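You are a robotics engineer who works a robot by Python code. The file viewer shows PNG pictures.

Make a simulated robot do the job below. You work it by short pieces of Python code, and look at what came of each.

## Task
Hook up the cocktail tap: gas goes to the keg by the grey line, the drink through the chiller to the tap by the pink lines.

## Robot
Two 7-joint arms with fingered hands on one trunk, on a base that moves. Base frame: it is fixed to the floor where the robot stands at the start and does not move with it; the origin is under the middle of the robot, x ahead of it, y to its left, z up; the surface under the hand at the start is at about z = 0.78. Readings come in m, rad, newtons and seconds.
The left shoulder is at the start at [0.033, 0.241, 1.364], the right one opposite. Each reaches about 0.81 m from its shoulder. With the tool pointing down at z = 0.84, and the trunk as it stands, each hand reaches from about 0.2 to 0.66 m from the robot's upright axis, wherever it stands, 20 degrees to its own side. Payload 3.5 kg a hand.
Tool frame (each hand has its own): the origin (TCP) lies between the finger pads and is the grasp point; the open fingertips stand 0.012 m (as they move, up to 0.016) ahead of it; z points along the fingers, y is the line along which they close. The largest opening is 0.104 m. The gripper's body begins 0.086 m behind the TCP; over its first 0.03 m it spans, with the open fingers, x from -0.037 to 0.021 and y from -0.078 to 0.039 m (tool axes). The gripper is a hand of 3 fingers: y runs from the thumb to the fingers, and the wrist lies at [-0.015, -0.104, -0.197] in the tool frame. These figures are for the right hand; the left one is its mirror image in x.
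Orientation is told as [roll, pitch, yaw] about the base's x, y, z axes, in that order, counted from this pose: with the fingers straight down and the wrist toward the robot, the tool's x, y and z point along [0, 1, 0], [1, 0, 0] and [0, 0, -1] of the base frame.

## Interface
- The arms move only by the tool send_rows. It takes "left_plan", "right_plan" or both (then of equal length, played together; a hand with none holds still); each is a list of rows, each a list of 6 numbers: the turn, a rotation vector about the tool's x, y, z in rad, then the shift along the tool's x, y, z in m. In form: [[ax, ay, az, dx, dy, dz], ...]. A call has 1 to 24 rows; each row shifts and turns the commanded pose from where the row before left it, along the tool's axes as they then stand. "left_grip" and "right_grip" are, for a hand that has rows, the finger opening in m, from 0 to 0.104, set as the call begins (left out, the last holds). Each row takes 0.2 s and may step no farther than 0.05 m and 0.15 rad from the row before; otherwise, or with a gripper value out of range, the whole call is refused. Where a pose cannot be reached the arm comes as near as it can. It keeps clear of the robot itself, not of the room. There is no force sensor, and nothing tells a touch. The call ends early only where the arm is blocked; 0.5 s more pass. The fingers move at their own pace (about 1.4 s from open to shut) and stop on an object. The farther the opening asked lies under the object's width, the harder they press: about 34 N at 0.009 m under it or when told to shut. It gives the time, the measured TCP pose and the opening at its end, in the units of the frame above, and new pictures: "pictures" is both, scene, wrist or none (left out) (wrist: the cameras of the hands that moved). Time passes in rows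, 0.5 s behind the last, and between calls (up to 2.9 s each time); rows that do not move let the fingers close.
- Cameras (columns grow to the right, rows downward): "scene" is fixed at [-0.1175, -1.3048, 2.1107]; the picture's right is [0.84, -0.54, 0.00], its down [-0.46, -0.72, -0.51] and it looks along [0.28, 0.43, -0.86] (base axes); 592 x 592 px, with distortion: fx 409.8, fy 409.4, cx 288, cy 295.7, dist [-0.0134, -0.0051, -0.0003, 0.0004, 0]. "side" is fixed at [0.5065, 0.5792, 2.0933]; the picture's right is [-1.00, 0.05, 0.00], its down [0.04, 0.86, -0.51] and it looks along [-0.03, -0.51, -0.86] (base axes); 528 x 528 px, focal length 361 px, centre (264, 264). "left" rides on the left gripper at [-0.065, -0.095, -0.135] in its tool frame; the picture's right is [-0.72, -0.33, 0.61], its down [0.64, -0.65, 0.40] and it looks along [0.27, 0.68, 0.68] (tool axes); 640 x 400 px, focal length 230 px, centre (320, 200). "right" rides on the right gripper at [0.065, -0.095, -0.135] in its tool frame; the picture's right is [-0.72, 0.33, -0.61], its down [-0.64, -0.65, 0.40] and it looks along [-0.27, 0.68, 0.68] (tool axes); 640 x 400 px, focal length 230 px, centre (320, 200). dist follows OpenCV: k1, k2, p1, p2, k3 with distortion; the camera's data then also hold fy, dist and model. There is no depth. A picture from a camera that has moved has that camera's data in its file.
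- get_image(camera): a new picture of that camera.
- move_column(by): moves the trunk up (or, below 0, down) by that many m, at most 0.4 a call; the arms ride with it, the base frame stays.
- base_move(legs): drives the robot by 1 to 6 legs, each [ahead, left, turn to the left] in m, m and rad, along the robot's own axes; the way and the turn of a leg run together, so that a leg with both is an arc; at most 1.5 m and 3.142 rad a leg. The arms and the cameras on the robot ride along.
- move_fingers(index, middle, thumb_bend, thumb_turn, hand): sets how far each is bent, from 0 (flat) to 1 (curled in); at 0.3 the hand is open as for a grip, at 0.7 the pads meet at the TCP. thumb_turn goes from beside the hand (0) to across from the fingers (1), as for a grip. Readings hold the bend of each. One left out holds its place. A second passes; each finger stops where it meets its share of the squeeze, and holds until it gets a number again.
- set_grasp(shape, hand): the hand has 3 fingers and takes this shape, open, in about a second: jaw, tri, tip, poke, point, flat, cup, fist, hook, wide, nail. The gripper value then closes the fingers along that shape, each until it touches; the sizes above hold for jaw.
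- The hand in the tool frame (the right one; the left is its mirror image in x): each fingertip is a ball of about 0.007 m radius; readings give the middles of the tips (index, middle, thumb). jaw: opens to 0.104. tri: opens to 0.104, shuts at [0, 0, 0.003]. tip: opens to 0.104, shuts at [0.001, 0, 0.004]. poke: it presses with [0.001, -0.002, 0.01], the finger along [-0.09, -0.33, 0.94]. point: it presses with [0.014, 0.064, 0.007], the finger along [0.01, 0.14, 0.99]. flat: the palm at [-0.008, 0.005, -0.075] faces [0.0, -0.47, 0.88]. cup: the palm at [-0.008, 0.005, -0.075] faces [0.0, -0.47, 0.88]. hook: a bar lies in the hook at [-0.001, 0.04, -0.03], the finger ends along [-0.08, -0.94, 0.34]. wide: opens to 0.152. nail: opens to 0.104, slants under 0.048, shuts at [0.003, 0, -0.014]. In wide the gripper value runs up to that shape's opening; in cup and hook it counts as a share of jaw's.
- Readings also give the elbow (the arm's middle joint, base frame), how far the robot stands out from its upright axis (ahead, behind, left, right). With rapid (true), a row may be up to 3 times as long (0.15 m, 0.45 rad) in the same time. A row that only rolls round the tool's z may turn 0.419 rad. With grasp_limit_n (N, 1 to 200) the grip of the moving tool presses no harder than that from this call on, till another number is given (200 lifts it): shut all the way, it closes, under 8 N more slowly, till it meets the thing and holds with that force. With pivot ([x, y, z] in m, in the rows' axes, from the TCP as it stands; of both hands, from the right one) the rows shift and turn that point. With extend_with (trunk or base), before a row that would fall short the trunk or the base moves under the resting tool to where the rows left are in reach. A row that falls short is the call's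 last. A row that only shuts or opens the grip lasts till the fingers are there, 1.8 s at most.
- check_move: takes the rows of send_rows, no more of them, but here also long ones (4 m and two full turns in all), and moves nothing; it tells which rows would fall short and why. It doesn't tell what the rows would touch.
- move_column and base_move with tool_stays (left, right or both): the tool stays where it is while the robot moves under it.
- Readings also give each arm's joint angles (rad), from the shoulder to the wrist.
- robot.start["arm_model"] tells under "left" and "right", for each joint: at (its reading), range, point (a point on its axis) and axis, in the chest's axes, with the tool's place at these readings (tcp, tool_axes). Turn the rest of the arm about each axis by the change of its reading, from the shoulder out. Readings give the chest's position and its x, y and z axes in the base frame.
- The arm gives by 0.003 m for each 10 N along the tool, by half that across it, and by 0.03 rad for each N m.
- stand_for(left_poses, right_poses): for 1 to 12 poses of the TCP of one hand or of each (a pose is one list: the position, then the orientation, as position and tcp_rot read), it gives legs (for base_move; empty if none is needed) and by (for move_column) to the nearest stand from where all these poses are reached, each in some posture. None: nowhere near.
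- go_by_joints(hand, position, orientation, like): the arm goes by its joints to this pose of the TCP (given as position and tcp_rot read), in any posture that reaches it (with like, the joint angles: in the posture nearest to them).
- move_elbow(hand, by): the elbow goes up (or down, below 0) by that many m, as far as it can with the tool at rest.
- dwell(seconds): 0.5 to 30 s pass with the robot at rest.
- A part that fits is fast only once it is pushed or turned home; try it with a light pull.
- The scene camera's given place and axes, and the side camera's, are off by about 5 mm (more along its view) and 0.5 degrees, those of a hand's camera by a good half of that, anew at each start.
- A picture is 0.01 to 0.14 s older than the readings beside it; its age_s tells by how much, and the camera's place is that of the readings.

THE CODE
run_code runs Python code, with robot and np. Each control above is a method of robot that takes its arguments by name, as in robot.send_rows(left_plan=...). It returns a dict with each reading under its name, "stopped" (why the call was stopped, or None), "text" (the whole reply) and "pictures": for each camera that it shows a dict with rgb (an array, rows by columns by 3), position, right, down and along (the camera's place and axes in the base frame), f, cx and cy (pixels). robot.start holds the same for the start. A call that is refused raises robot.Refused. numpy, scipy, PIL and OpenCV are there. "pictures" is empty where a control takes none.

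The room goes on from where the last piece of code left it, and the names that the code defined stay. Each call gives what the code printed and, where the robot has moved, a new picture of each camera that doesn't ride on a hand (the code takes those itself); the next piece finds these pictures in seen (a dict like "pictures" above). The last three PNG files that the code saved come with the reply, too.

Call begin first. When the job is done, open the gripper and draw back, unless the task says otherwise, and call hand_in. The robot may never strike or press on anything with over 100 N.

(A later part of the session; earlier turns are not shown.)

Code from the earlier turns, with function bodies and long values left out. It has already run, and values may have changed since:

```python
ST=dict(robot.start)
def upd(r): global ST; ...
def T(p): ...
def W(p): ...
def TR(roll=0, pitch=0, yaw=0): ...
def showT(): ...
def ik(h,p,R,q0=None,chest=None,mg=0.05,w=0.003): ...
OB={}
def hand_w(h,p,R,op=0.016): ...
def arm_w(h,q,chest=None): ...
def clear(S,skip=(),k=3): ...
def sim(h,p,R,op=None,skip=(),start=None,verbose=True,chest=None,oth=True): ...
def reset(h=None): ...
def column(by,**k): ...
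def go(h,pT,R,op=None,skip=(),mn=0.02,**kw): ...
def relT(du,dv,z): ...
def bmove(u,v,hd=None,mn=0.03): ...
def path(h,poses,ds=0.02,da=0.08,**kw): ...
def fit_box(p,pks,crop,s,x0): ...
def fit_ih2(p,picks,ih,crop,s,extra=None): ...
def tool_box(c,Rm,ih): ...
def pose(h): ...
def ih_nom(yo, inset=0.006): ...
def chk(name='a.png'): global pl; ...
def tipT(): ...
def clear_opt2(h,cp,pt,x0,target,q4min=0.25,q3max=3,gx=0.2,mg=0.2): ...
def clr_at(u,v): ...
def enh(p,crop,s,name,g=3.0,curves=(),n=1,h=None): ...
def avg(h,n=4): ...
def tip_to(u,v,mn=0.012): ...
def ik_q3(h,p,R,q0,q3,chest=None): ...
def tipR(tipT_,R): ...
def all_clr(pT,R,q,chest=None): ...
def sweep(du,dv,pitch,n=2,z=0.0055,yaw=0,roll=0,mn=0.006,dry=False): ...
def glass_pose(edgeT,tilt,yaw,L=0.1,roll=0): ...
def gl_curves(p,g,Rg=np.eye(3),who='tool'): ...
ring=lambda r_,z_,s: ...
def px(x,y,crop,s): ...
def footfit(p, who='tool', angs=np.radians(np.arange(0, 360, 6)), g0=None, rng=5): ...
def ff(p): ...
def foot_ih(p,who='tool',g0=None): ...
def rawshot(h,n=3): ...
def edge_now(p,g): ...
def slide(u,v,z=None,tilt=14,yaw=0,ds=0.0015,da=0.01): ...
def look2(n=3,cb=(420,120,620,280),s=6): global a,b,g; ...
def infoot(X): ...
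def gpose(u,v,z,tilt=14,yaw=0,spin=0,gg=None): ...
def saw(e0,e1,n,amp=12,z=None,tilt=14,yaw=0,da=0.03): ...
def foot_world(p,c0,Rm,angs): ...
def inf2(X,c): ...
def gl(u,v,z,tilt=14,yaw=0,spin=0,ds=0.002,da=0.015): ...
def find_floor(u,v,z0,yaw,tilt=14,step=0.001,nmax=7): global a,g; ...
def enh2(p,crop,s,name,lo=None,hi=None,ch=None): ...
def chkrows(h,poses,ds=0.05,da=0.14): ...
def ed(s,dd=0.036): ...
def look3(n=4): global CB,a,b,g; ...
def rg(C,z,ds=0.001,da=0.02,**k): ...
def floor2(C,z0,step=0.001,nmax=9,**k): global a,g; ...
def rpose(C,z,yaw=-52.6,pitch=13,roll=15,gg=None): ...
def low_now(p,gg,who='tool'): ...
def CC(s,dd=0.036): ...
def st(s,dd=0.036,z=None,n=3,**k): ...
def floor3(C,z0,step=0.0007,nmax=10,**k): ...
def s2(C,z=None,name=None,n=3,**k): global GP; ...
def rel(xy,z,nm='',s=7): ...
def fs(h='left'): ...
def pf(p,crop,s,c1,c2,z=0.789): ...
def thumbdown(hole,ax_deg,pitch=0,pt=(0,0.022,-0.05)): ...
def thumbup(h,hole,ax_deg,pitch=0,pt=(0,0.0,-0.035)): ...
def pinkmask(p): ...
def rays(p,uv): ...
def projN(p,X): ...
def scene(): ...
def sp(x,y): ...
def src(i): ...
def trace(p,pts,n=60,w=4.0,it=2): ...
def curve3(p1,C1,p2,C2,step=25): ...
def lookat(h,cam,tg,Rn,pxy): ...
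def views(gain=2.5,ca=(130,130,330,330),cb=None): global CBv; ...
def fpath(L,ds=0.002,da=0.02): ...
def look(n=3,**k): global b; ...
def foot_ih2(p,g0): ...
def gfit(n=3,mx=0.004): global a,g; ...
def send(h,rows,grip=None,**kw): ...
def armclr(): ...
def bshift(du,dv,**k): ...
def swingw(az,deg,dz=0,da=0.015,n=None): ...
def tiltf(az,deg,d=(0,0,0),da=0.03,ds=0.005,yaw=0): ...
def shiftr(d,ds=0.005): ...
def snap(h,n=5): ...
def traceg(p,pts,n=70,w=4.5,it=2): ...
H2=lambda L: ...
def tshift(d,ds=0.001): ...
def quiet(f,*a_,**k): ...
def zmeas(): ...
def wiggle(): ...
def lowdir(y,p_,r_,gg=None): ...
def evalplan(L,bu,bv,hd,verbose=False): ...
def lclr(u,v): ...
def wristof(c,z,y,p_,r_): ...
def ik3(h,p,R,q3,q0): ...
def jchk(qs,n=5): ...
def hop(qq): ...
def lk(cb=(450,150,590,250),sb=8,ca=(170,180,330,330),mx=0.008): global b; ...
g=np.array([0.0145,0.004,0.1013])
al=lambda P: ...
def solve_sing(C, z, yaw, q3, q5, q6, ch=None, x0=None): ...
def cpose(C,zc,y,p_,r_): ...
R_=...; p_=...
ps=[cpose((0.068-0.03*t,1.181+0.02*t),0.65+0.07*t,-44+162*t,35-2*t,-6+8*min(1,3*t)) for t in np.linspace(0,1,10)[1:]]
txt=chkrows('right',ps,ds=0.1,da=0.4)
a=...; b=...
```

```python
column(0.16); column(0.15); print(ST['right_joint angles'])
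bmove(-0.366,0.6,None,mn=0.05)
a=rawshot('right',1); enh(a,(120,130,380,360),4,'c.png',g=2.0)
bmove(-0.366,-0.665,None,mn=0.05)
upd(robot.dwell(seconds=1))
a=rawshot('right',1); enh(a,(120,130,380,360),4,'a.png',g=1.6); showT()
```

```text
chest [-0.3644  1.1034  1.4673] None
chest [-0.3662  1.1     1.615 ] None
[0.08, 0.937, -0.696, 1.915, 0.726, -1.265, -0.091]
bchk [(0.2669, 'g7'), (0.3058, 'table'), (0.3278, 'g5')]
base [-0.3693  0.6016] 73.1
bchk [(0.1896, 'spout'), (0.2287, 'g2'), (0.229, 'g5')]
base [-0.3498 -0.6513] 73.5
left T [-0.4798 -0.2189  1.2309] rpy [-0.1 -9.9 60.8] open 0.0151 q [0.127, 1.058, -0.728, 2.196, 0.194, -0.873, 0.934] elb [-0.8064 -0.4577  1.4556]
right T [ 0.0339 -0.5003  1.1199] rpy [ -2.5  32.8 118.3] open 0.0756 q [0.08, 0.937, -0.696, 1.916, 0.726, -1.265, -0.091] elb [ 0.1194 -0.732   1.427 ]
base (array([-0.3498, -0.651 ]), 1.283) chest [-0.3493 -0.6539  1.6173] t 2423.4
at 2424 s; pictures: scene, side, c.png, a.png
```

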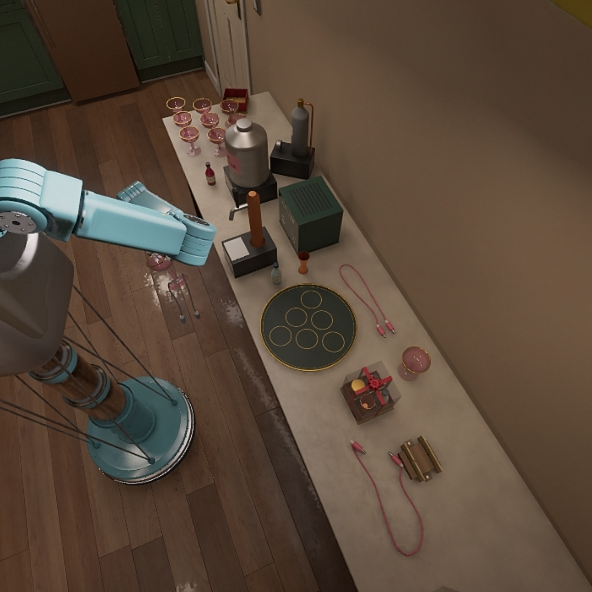

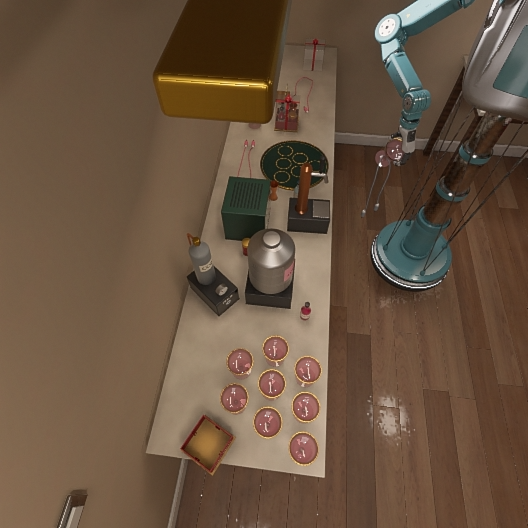

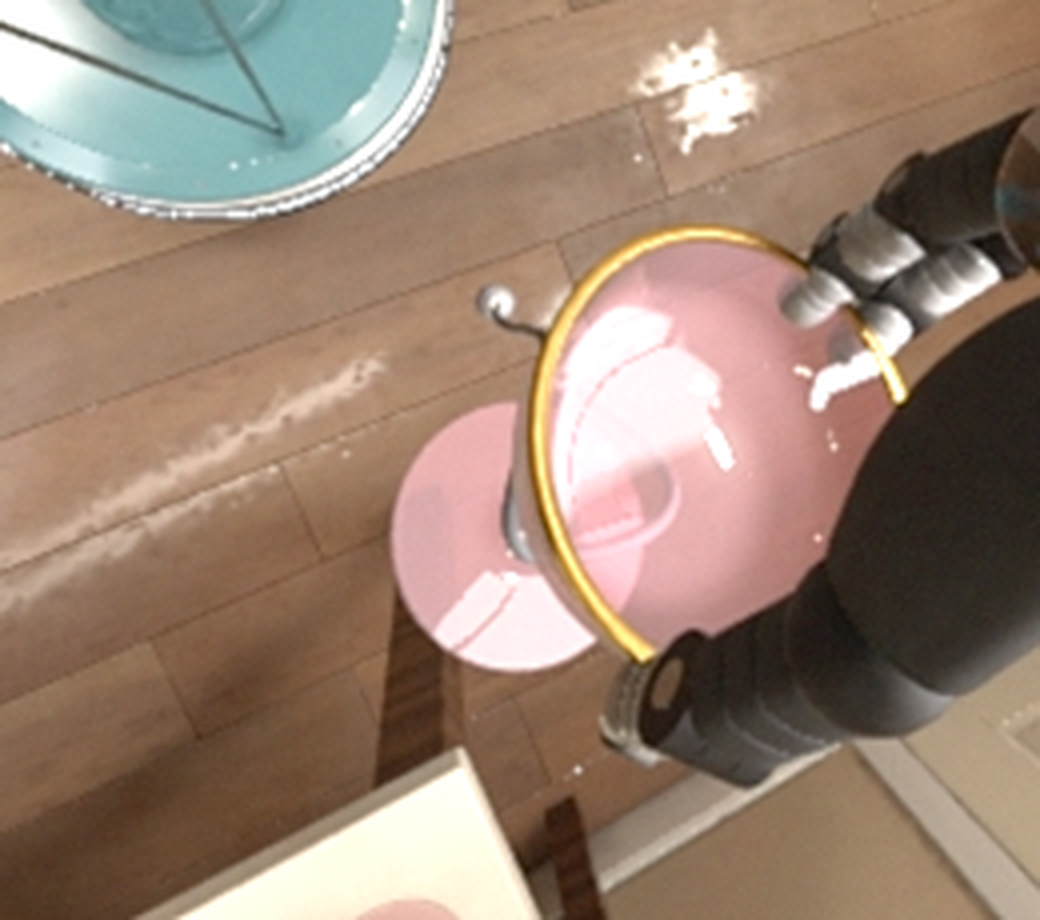

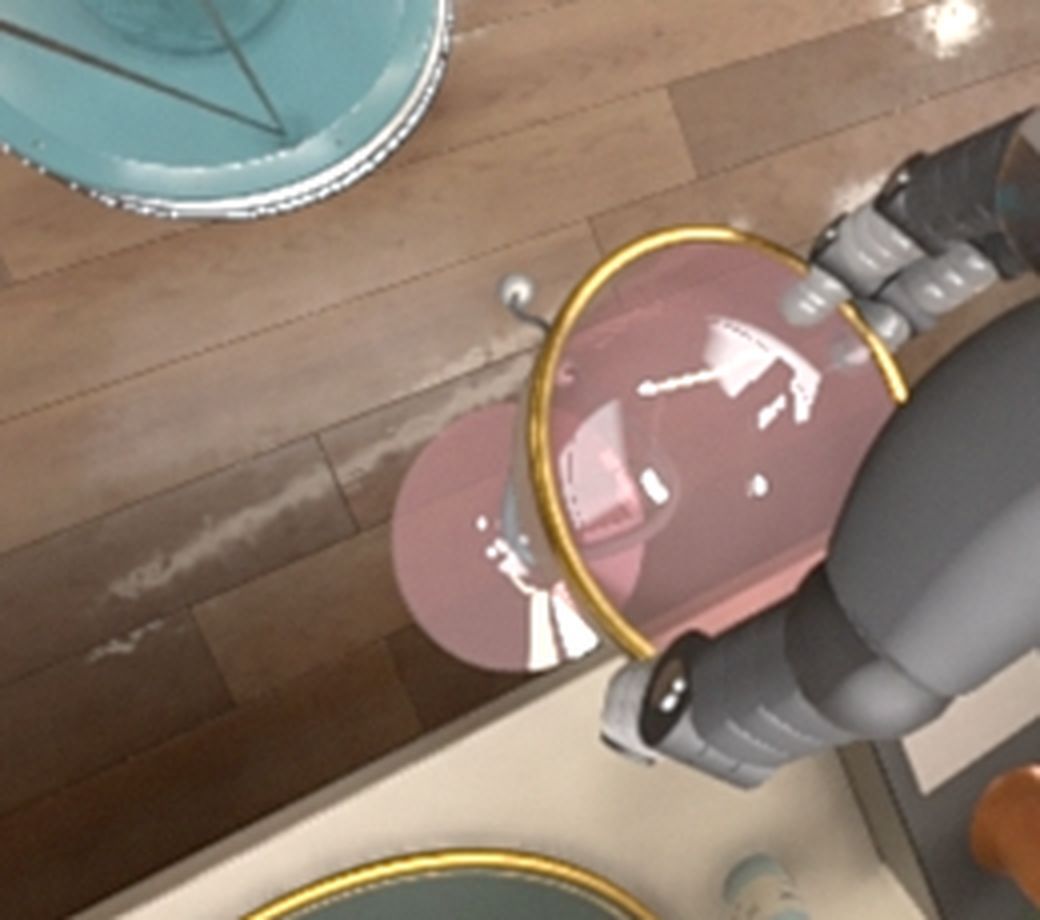

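```python
for C,z,yw in (((0.09,-0.60),1.12,115),((0.13,-0.66),1.22,110)):
    p,R=cpose(C,z,yw,32,3)
    go('right',p,R,ds=0.01,da=0.03,fz=False,mn=0.04); print(ST['right_joint angles'])
bmove(-0.12,-0.68,None,mn=0.04)
p,R=cpose((0.41,-0.69),1.22,105,31,3)
go('right',p,R,ds=0.008,da=0.03,fz=False,mn=0.04); print(ST['right_joint angles'])
upd(robot.dwell(seconds=1.5))
a=rawshot('right',1); enh(a,(0,0,640,400),2,'a.png',g=1.3); showT()
for cam in [(0.02,-0.40,1.28),(-0.02,-0.36,1.25)]:
  for yw in (-10,10,30):
    p,R=lookat('left',cam,(0.41,-0.74,0.9),TR(0,-20,yw),(490,200))
    q,e=ik('left',W(p),R,np.array(ST['left_joint angles']),mg=0.1); print(cam,yw,p,q.round(2),'%.4f'%e,clear(np.vstack([hand_w('left',W(p),R,0.03),arm_w('left',q)]))[0])
```

```text
sim right ikerr 0.0000 [(0.2242, 'h:spout'), (0.23, 'a:spout'), (0.3058, 'h:tower'), (0.3192, 'h:tapb')] other 0.351 q [-0.1   1.41 -0.55  2.23  0.95 -1.1   0.1 ]
right T [ 0.0735 -0.5513  1.2099] err mm [-0.4  3.1  0.1] fk [-0.3  1.6  0.5] rot [-1.  7.  3.] open 0.0756
[-0.127, 1.396, -0.51, 2.224, 0.958, -1.115, 0.075]
sim right ikerr 0.0000 [(0.2217, 'h:spout'), (0.2708, 'a:spout'), (0.3059, 'h:tower'), (0.3652, 'a:tower')] other 0.351 q [ 0.04  2.11 -0.82  2.39  1.33 -0.58  0.07]
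right T [ 0.1176 -0.6112  1.3074] err mm [-0.4  1.9 -2.4] fk [-0.2  2.2 -2.6] rot [4. 1. 4.] open 0.0756
[-0.049, 2.147, -0.773, 2.393, 1.318, -0.52, 0.106]
bchk [(0.1959, 'spout'), (0.2375, 'tower'), (0.3509, 'sbottle')]
base [-0.1211 -0.6832] 73.7
sim right ikerr 0.0001 [(0.2058, 'h:spout'), (0.2375, 'h:tower'), (0.3154, 'a:spout'), (0.3619, 'a:tower')] other 0.351 q [ 0.03  2.15 -0.88  2.2   1.65 -0.48 -0.25]
right T [ 0.4047 -0.6423  1.3112] err mm [2.2 1.5 0.6] fk [ 2.3  0.5 -0.8] rot [-0.  0. -3.] open 0.0774
[-0.005, 2.161, -0.86, 2.197, 1.677, -0.463, -0.255]
left T [-0.2502 -0.2472  1.2327] rpy [-0.1 -9.9 60.8] open 0.0151 q [0.129, 1.059, -0.728, 2.197, 0.195, -0.874, 0.934] elb [-0.5778 -0.4829  1.458 ]
right T [ 0.4044 -0.6424  1.3114] rpy [ -3.3  31.1 104. ] open 0.0756 q [-0.005, 2.162, -0.859, 2.199, 1.674, -0.463, -0.251] elb [ 0.3726 -0.7828  1.7686]
base (array([-0.121 , -0.6832]), 1.287) chest [-0.1196 -0.6808  1.615 ] t 2439.6
(0.02, -0.4, 1.28) -10 [ 0.1757 -0.3964  1.195 ] [ 0.51 -0.26 -0.65  0.91  1.25 -1.02 -1.24] 0.0004 (0.059, 'spout')
(0.02, -0.4, 1.28) 10 [ 0.1626 -0.3891  1.175 ] [ 0.51 -0.23 -0.66  0.89  1.2  -0.97 -1.  ] 0.0004 (0.0682, 'spout')
(0.02, -0.4, 1.28) 30 [ 0.1453 -0.3867  1.1551] [ 0.49 -0.19 -0.7   0.9   1.16 -0.93 -0.73] 0.0004 (0.0831, 'spout')
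(-0.02, -0.36, 1.25) -10 [ 0.1409 -0.3621  1.1754] [ 0.55 -0.26 -0.4   0.69  1.3  -1.16 -1.51] 0.0006 (0.0938, 'spout')
(-0.02, -0.36, 1.25) 10 [ 0.1298 -0.3559  1.155 ] [ 0.56 -0.26 -0.39  0.64  1.26 -1.1  -1.32] 0.0007 (0.1057, 'spout')
(-0.02, -0.36, 1.25) 30 [ 0.1146 -0.3543  1.1346] [ 0.55 -0.23 -0.4   0.62  1.22 -1.05 -1.1 ] 0.0007 (0.1193, 'spout')
at 2440 s; pictures: scene, side, a.png
```

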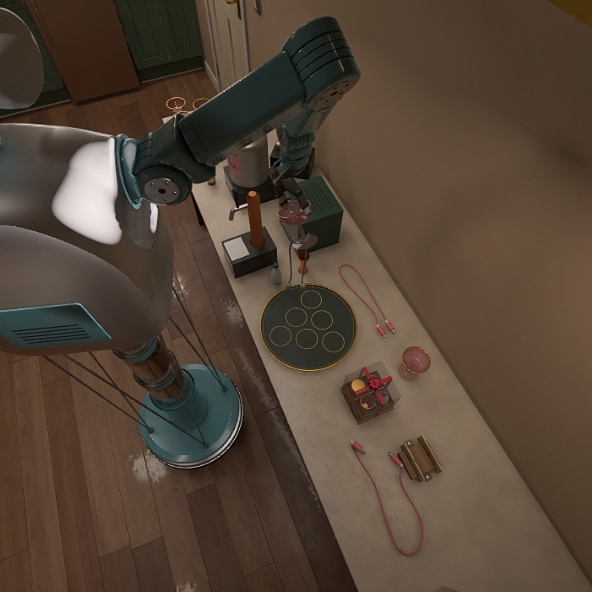

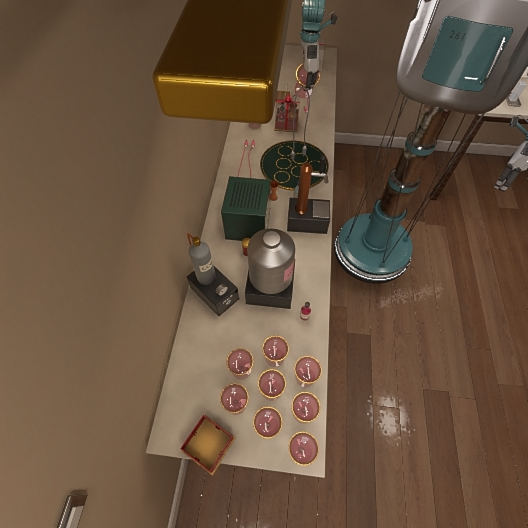

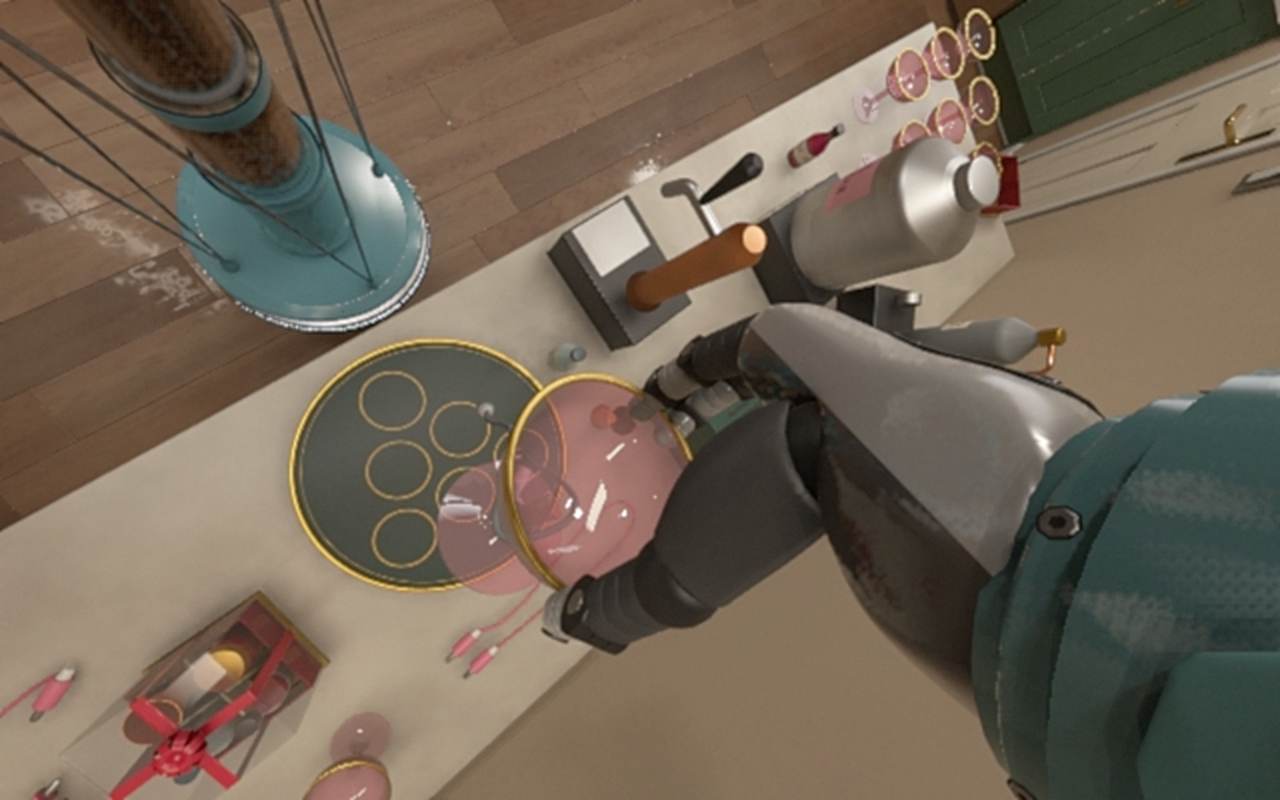

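```python
p,R=cpose((0.425,-0.67),1.21,85,31,3)
go('right',p,R,ds=0.008,da=0.03,fz=False,mn=0.04)
column(-0.05)
r=upd(robot.move_column(by=-0.07,tool_stays='right')); reset(); print(r['stopped'],ST['right_joint angles'],T(ST['chest position']))
p,R=lookat('left',(-0.06,-0.36,1.18),(0.41,-0.76,0.9),TR(0,-20,15),(490,200))
go('left',p,R,mn=0.05)
upd(robot.dwell(seconds=1))
b=rawshot('left',1); enh(b,(340,40,640,360),3.3,'b.png',g=1.3); s=scene(); enh(s,(230,200,400,420),5,'s.png',g=1.3); showT()
print({k:OB[k] for k in OB if 'gift' in k or 'tray' in k})
```

```text
sim right ikerr 0.0000 [(0.1986, 'h:spout'), (0.2258, 'h:tower'), (0.309, 'a:spout'), (0.3383, 'a:wall')] other 0.351 q [-0.08  2.09 -0.77  2.03  1.74 -0.53 -0.  ]
right T [ 0.4342 -0.6236  1.3008] err mm [0.5 0.4 0.2] fk [ 1.8  1.3 -1.1] rot [ 4.  1. -2.] open 0.0765
chest [-0.1204 -0.6815  1.5673] None
None [0.328, 2.129, -0.871, 2.079, 1.829, -0.812, -0.11] [-0.1198 -0.6796  1.4967]
sim left ikerr 0.0000 [(0.1437, 'h:spout'), (0.2236, 'h:tower'), (0.2535, 'h:tapb'), (0.2706, 'a:spout')] other 0.351 q [ 0.54  0.07 -0.81  1.1   1.7  -0.97 -1.03]
left T [ 0.097  -0.3585  1.0988] err mm [0.1 1.4 1.5] fk [1.5 1.7 1.7] rot [-3. -5. -0.] open 0.0151
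left T [ 0.0981 -0.3603  1.0973] rpy [-30.5 -29.7   4.5] open 0.0151 q [0.574, 0.098, -0.89, 1.093, 1.791, -0.925, -1.04] elb [-0.3055 -0.4211  1.249 ]
right T [ 0.4348 -0.6255  1.25  ] rpy [-3.3 30.9 84. ] open 0.0777 q [0.328, 2.128, -0.871, 2.077, 1.827, -0.81, -0.108] elb [ 0.369  -0.8267  1.6333]
base (array([-0.121 , -0.6832]), 1.287) chest [-0.1199 -0.6795  1.4967] t 2451.2
{'gift': ('b', array([ 0.49, -1.04,  0.85]), array([0.07, 0.07, 0.07]), np.float64(0.0)), 'tray': ('c', array([ 0.425 , -0.72  ,  0.7875]), 0.18, 0.007500000000000007)}
at 2451 s; pictures: scene, side, b.png, s.png
```

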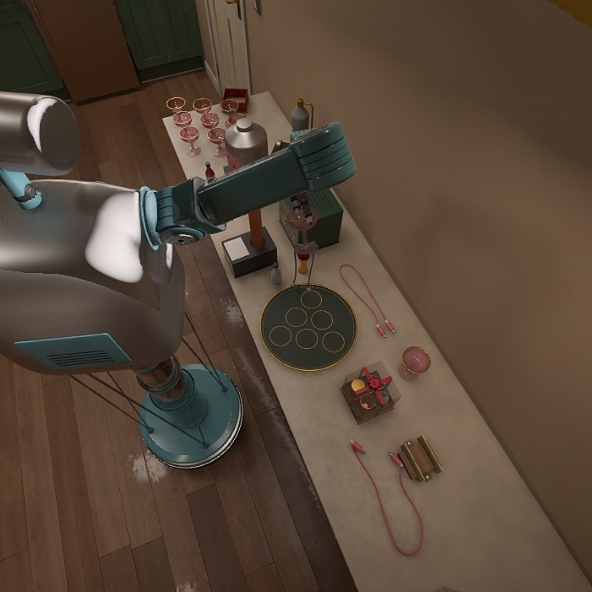

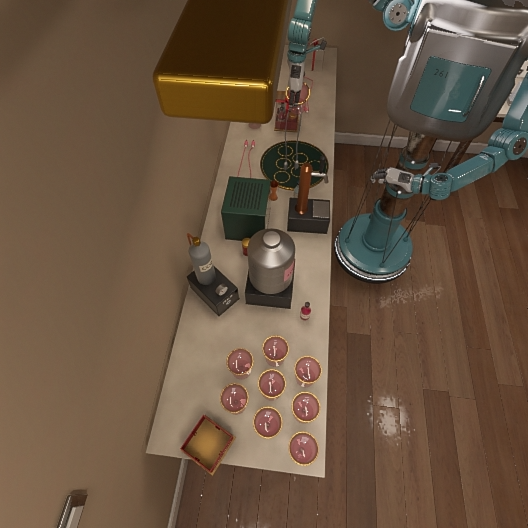

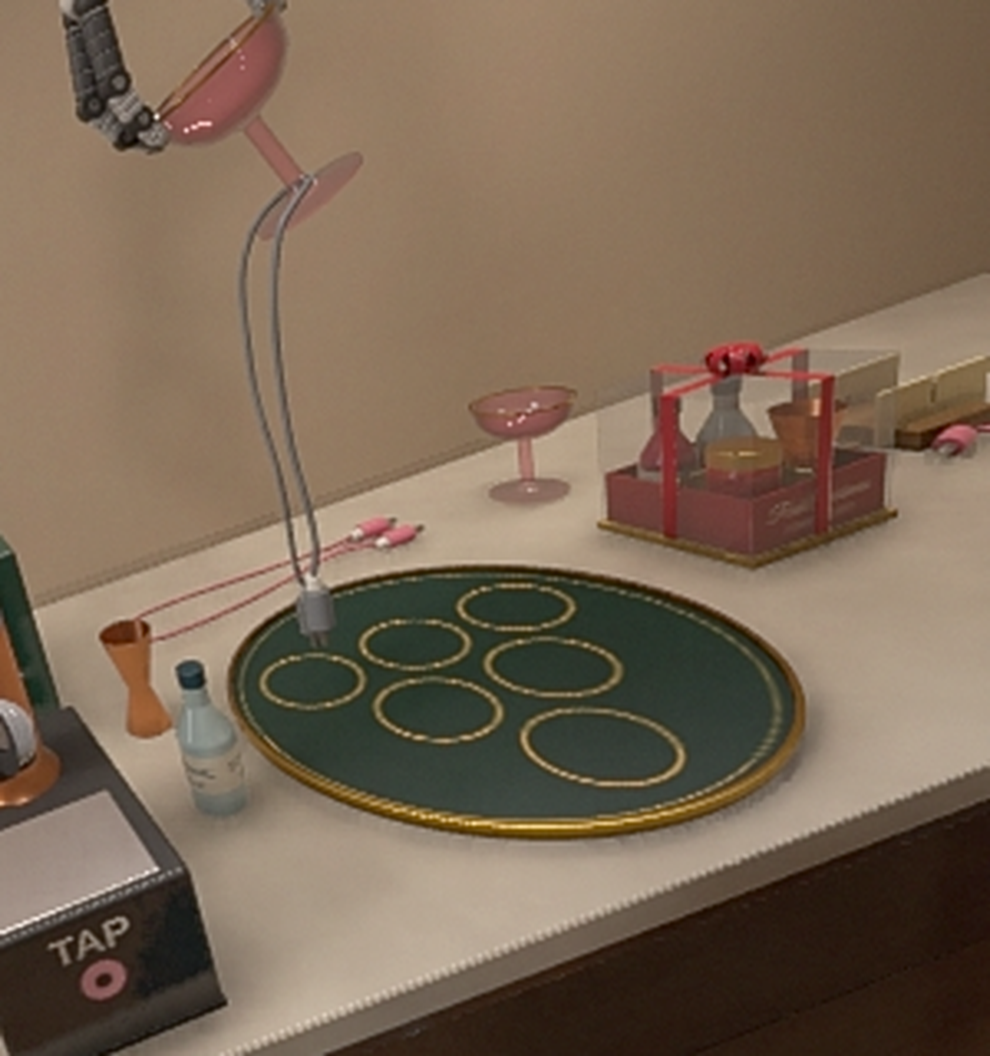

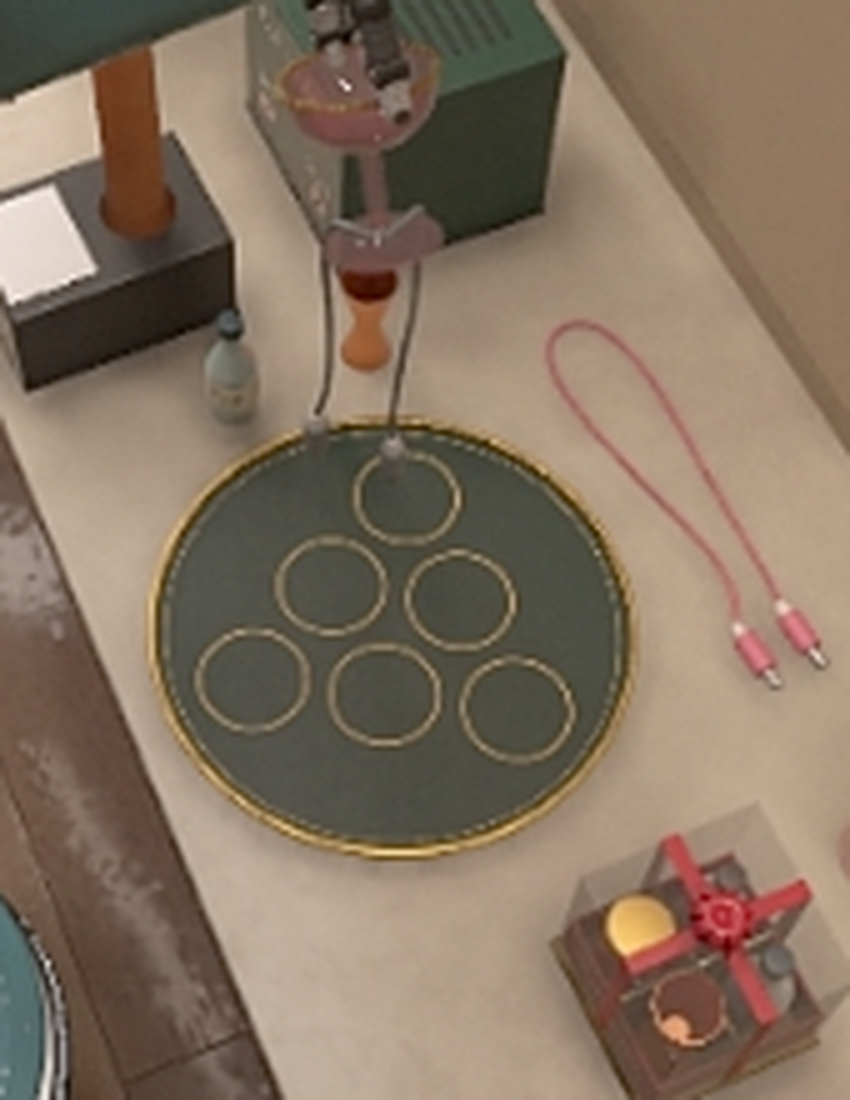

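```python
K=(82,29,3)
ps=[cpose((0.425,-0.675),1.125,*K),cpose((0.418,-0.705),1.075,*K),cpose((0.405,-0.765),0.99,*K)]
r=path('right',ps,ds=0.006,da=0.03)
upd(robot.dwell(seconds=0.5))
b=rawshot('left',1); enh(b,(340,40,640,360),3.3,'b.png',g=1.3); s=scene(); enh(s,(230,200,400,420),5,'s.png',g=1.3)
p,R=cpose((0.375,-0.885),0.81,80,22,3); print(sim('right',W(p),R))
```

```text
right T [ 0.4156 -0.7212  1.0824] err mm [0.  1.5 0.2] rot [-4. -3.  0.] q [0.253, 1.897, -1.412, 2.021, 1.058, -0.297, 0.41]
sim right ikerr 0.0009 [(0.0756, 'h:gift'), (0.0834, 'h:tray'), (0.0984, 'h:table'), (0.1462, 'a:gift')] other 0.351 q [ 0.55  1.24 -2.55  1.41 -1.24 -0.68  2.94]
(np.float64(0.0009278330634160233), 0.0756, 0.35098865548121816, array([ 0.5485,  1.2423, -2.546 ,  1.4123, -1.2355, -0.683 ,  2.9424]))
at 2460 s; pictures: scene, side, b.png, s.png
```

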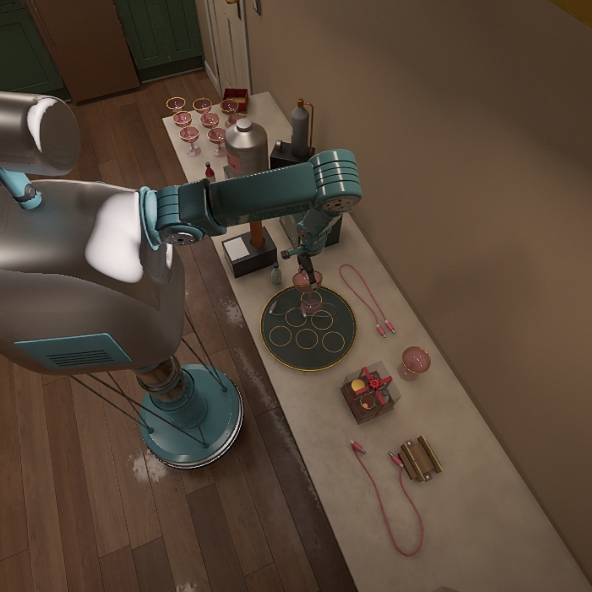

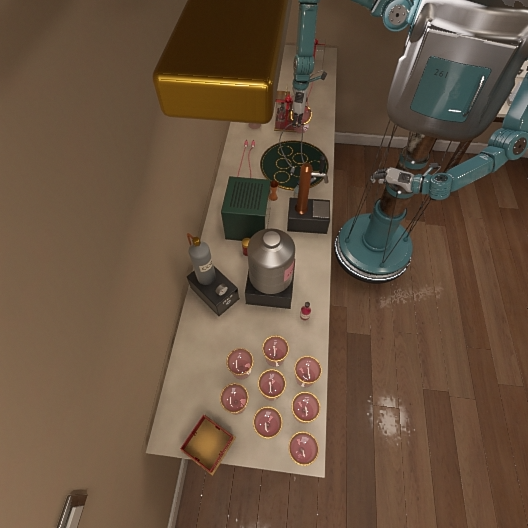

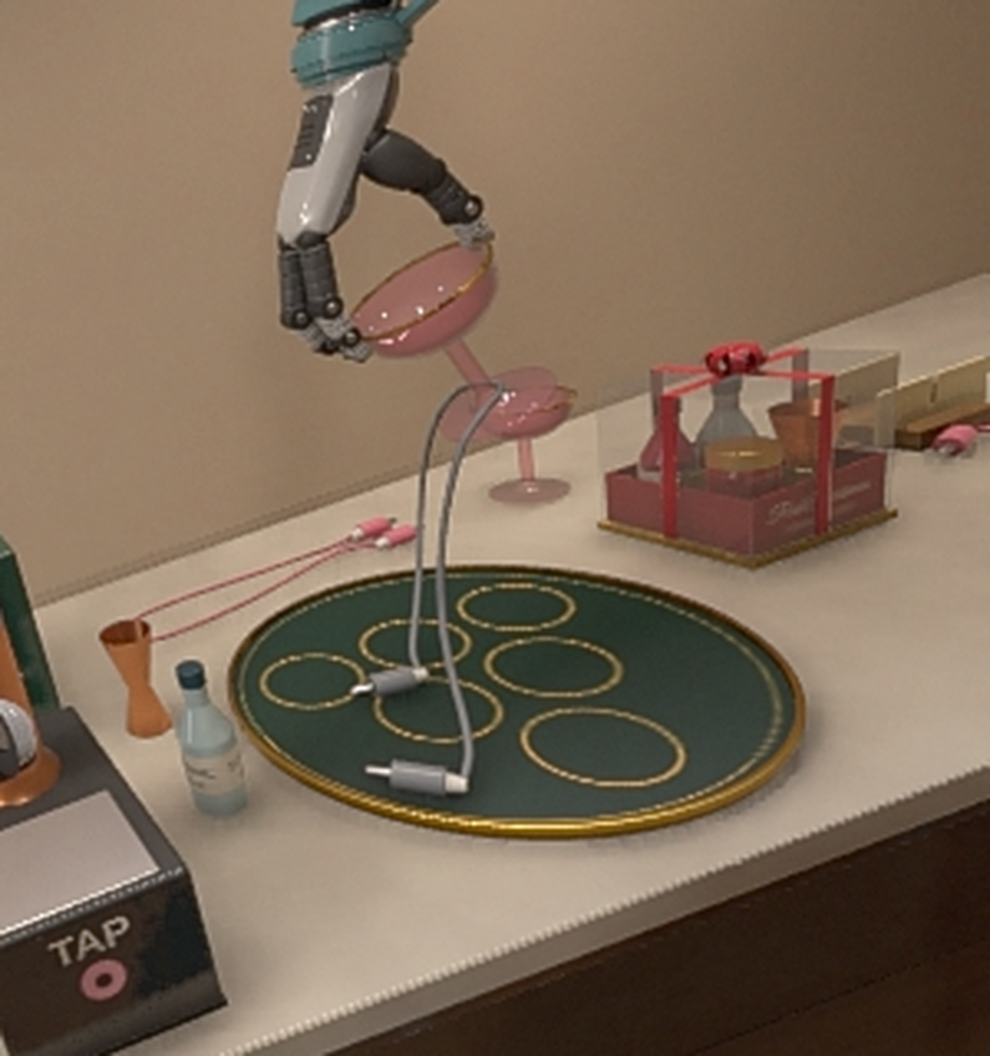

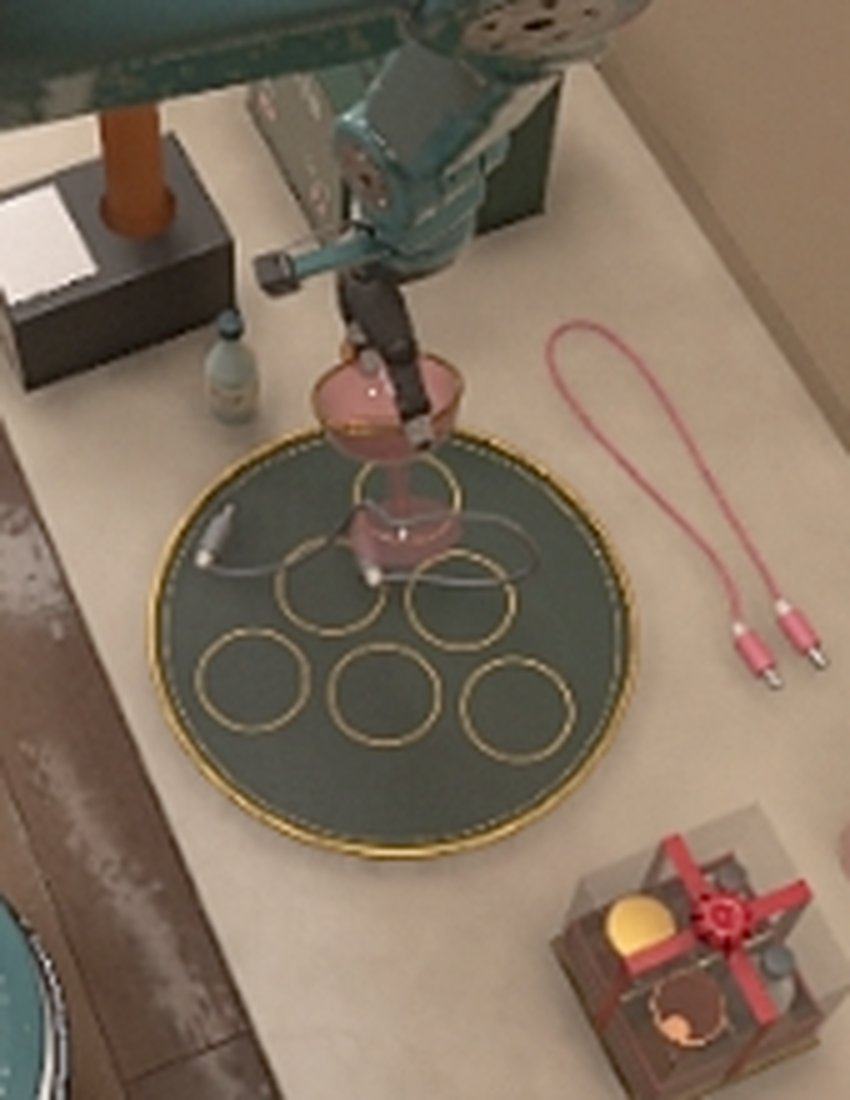

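```python
ps=[cpose((0.425,-0.82),0.96,92,28,3),cpose((0.435,-0.86),0.89,100,26,3),cpose((0.44,-0.875),0.83,102,22,3)]
print(chkrows('right',ps,ds=0.03,da=0.1)[:200])
st_=None
for p,R in ps:
    E,c,po,q=sim('right',W(p),R,start=st_); st_=(W(p),R,q)
r=path('right',ps[:2],ds=0.006,da=0.03)
upd(robot.dwell(seconds=0.5))
b=rawshot('left',1); enh(b,(340,40,640,360),3.3,'b.png',g=1.3); s=scene(); enh(s,(230,200,400,420),5,'s.png',g=1.3)
```

```text
every row is in reach
right fingertips at the last pose, as now bent (base frame): [[0.284, -0.863, 0.906], [0.301, -0.863, 0.907], [0.293, -0.949, 0.943]]
sim right ikerr 0.0000 [(0.2048, 'h:gift'), (0.2253, 'h:tray'), (0.2403, 'h:table'), (0.2404, 'h:sbottle')] other 0.351 q [ 0.26  1.85 -1.62  1.89  0.91 -0.05  0.31]
sim right ikerr 0.0003 [(0.1257, 'h:gift'), (0.1581, 'h:tray'), (0.1731, 'h:table'), (0.2346, 'a:gift')] other 0.351 q [ 0.56  1.64 -2.1   1.61  1.18  0.18 -0.12]
sim right ikerr 0.0000 [(0.078, 'h:gift'), (0.1034, 'h:tray'), (0.1184, 'h:table'), (0.1683, 'a:gift')] other 0.351 q [ 0.39  1.38 -2.18  1.29  1.26  0.5  -0.08]
right T [ 0.4329 -0.8196  0.9853] err mm [0.1 1.6 1. ] rot [-7.  2. -4.] q [0.937, 1.679, -2.419, 1.621, 0.96, 0.119, 0.059]
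at 2467 s; pictures: scene, side, b.png, s.png
```

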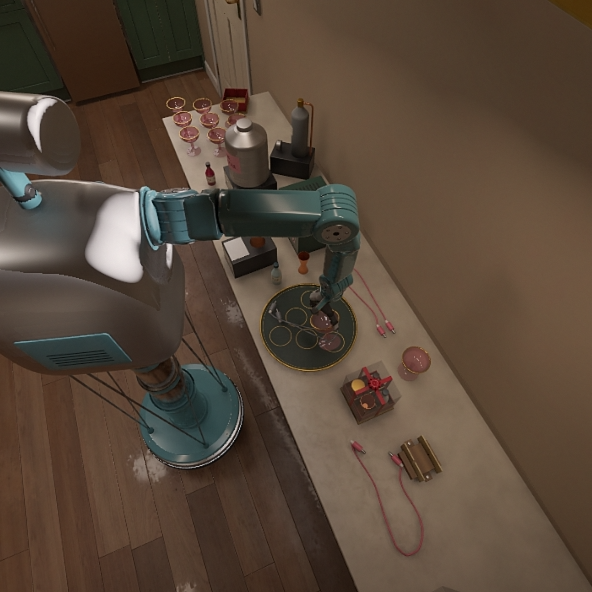

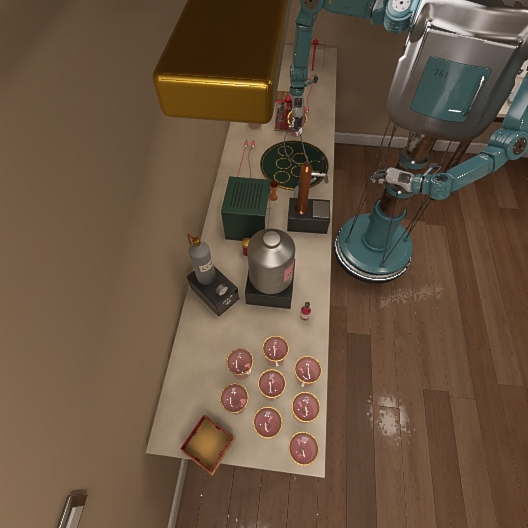

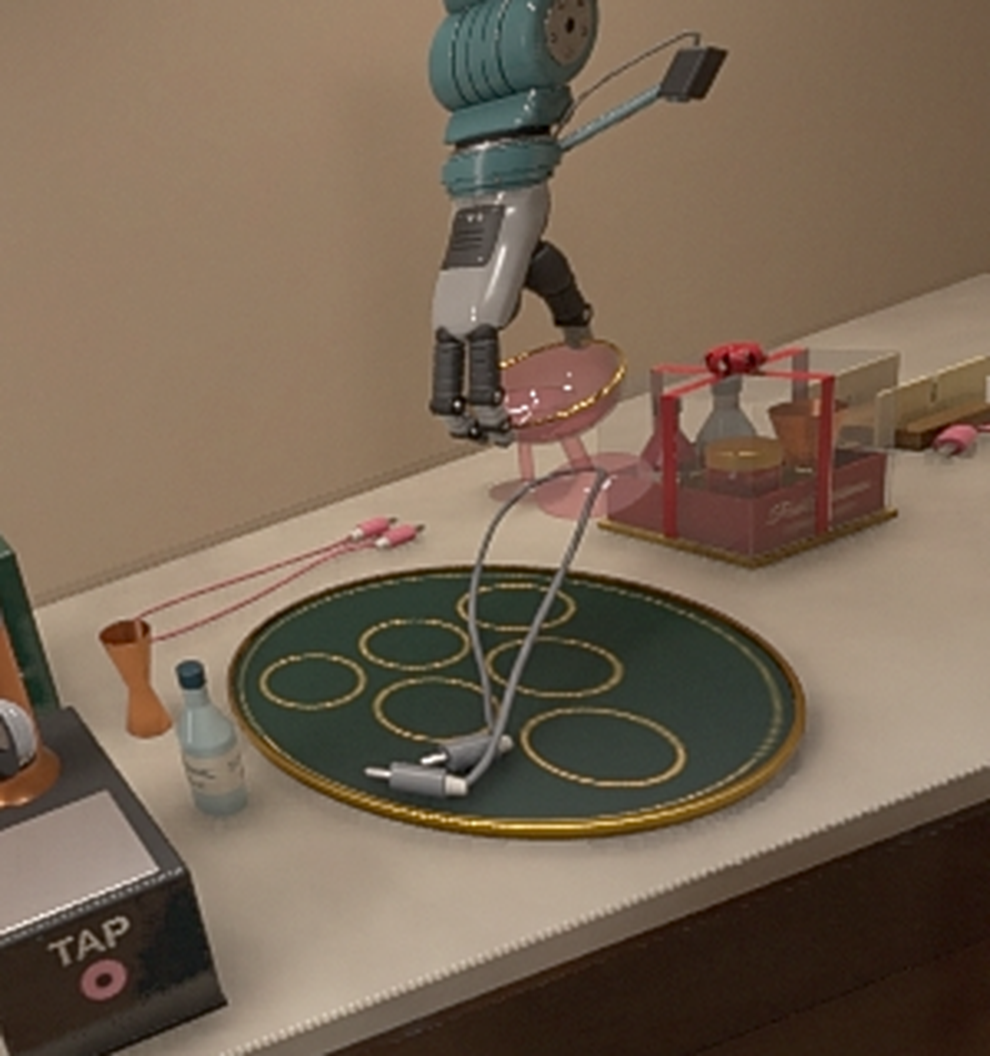

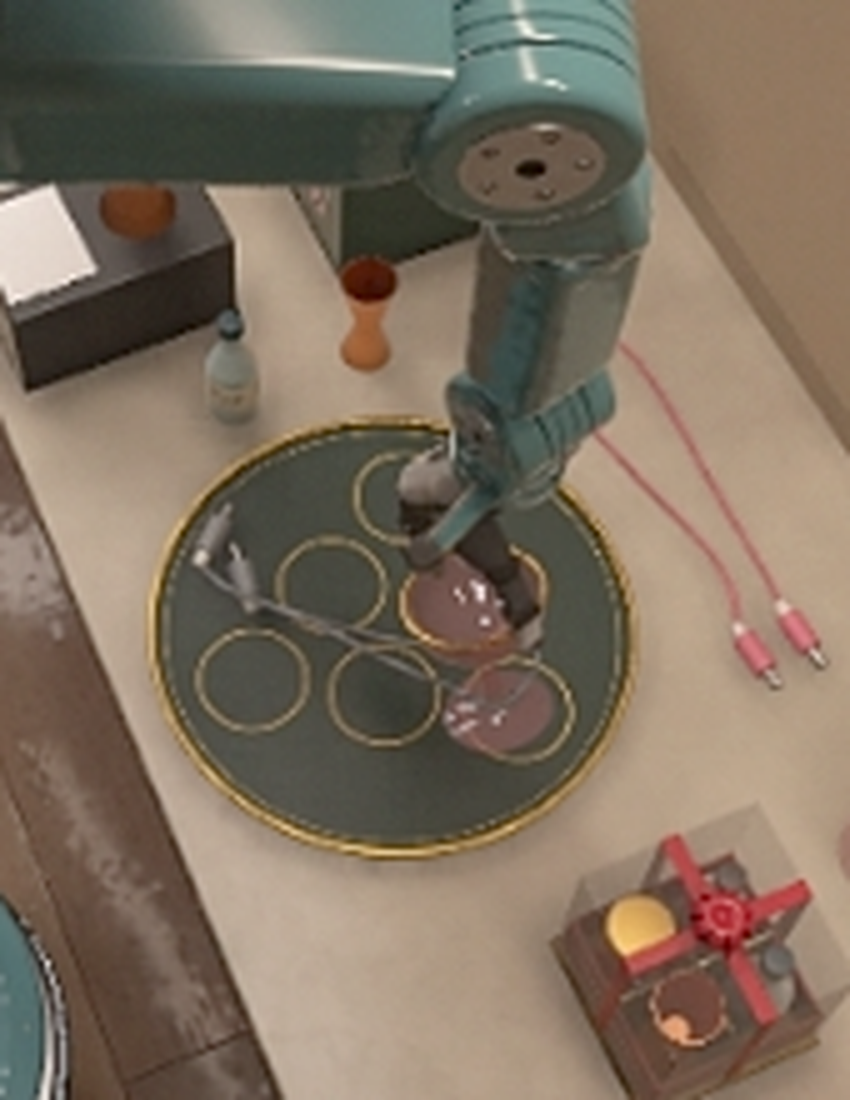

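```python
L=[((0.49,-0.86),0.87,108,25,8),((0.555,-0.85),0.85,115,22,10)]
print([lowdir(*l[2:]) for l in L])
ps=[cpose(*l) for l in L]
txt=chkrows('right',ps,ds=0.03,da=0.1); print(txt[:200])
st_=None; ok='every row' in txt
for p,R in ps:
    E,c,po,q=sim('right',W(p),R,start=st_); st_=(W(p),R,q); ok&=c>0.03
if ok:
    r=path('right',ps,ds=0.006,da=0.03)
    upd(robot.dwell(seconds=0.5))
    b=rawshot('left',1); enh(b,(340,40,640,360),3.3,'b.png',g=1.3); s=scene(); enh(s,(230,200,400,420),5,'s.png',g=1.3)
```

```text
[(np.float64(114.2), np.float64(21.9)), (np.float64(128.2), np.float64(19.3))]
every row is in reach
right fingertips at the last pose, as now bent (base frame): [[0.374, -0.864, 0.924], [0.391, -0.859, 0.927], [0.4, -0.946, 0.962]]
sim right ikerr 0.0001 [(0.1107, 'h:gift'), (0.1387, 'h:tray'), (0.1537, 'h:table'), (0.2122, 'a:gift')] other 0.351 q [ 0.87  1.53 -2.51  1.42  1.19  0.35 -0.21]
sim right ikerr 0.0001 [(0.104, 'h:gift'), (0.1223, 'h:tray'), (0.1373, 'h:table'), (0.1912, 'a:gift')] other 0.351 q [ 0.66  1.3  -2.56  0.98  1.13  0.7   0.02]
right T [ 0.5367 -0.8247  0.948 ] err mm [ 2.1 -0.3  1.4] rot [-3.  0.  2.] q [0.421, 1.361, -2.166, 0.983, 0.902, 0.618, 0.101]
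at 2471 s; pictures: scene, side, b.png, s.png
```

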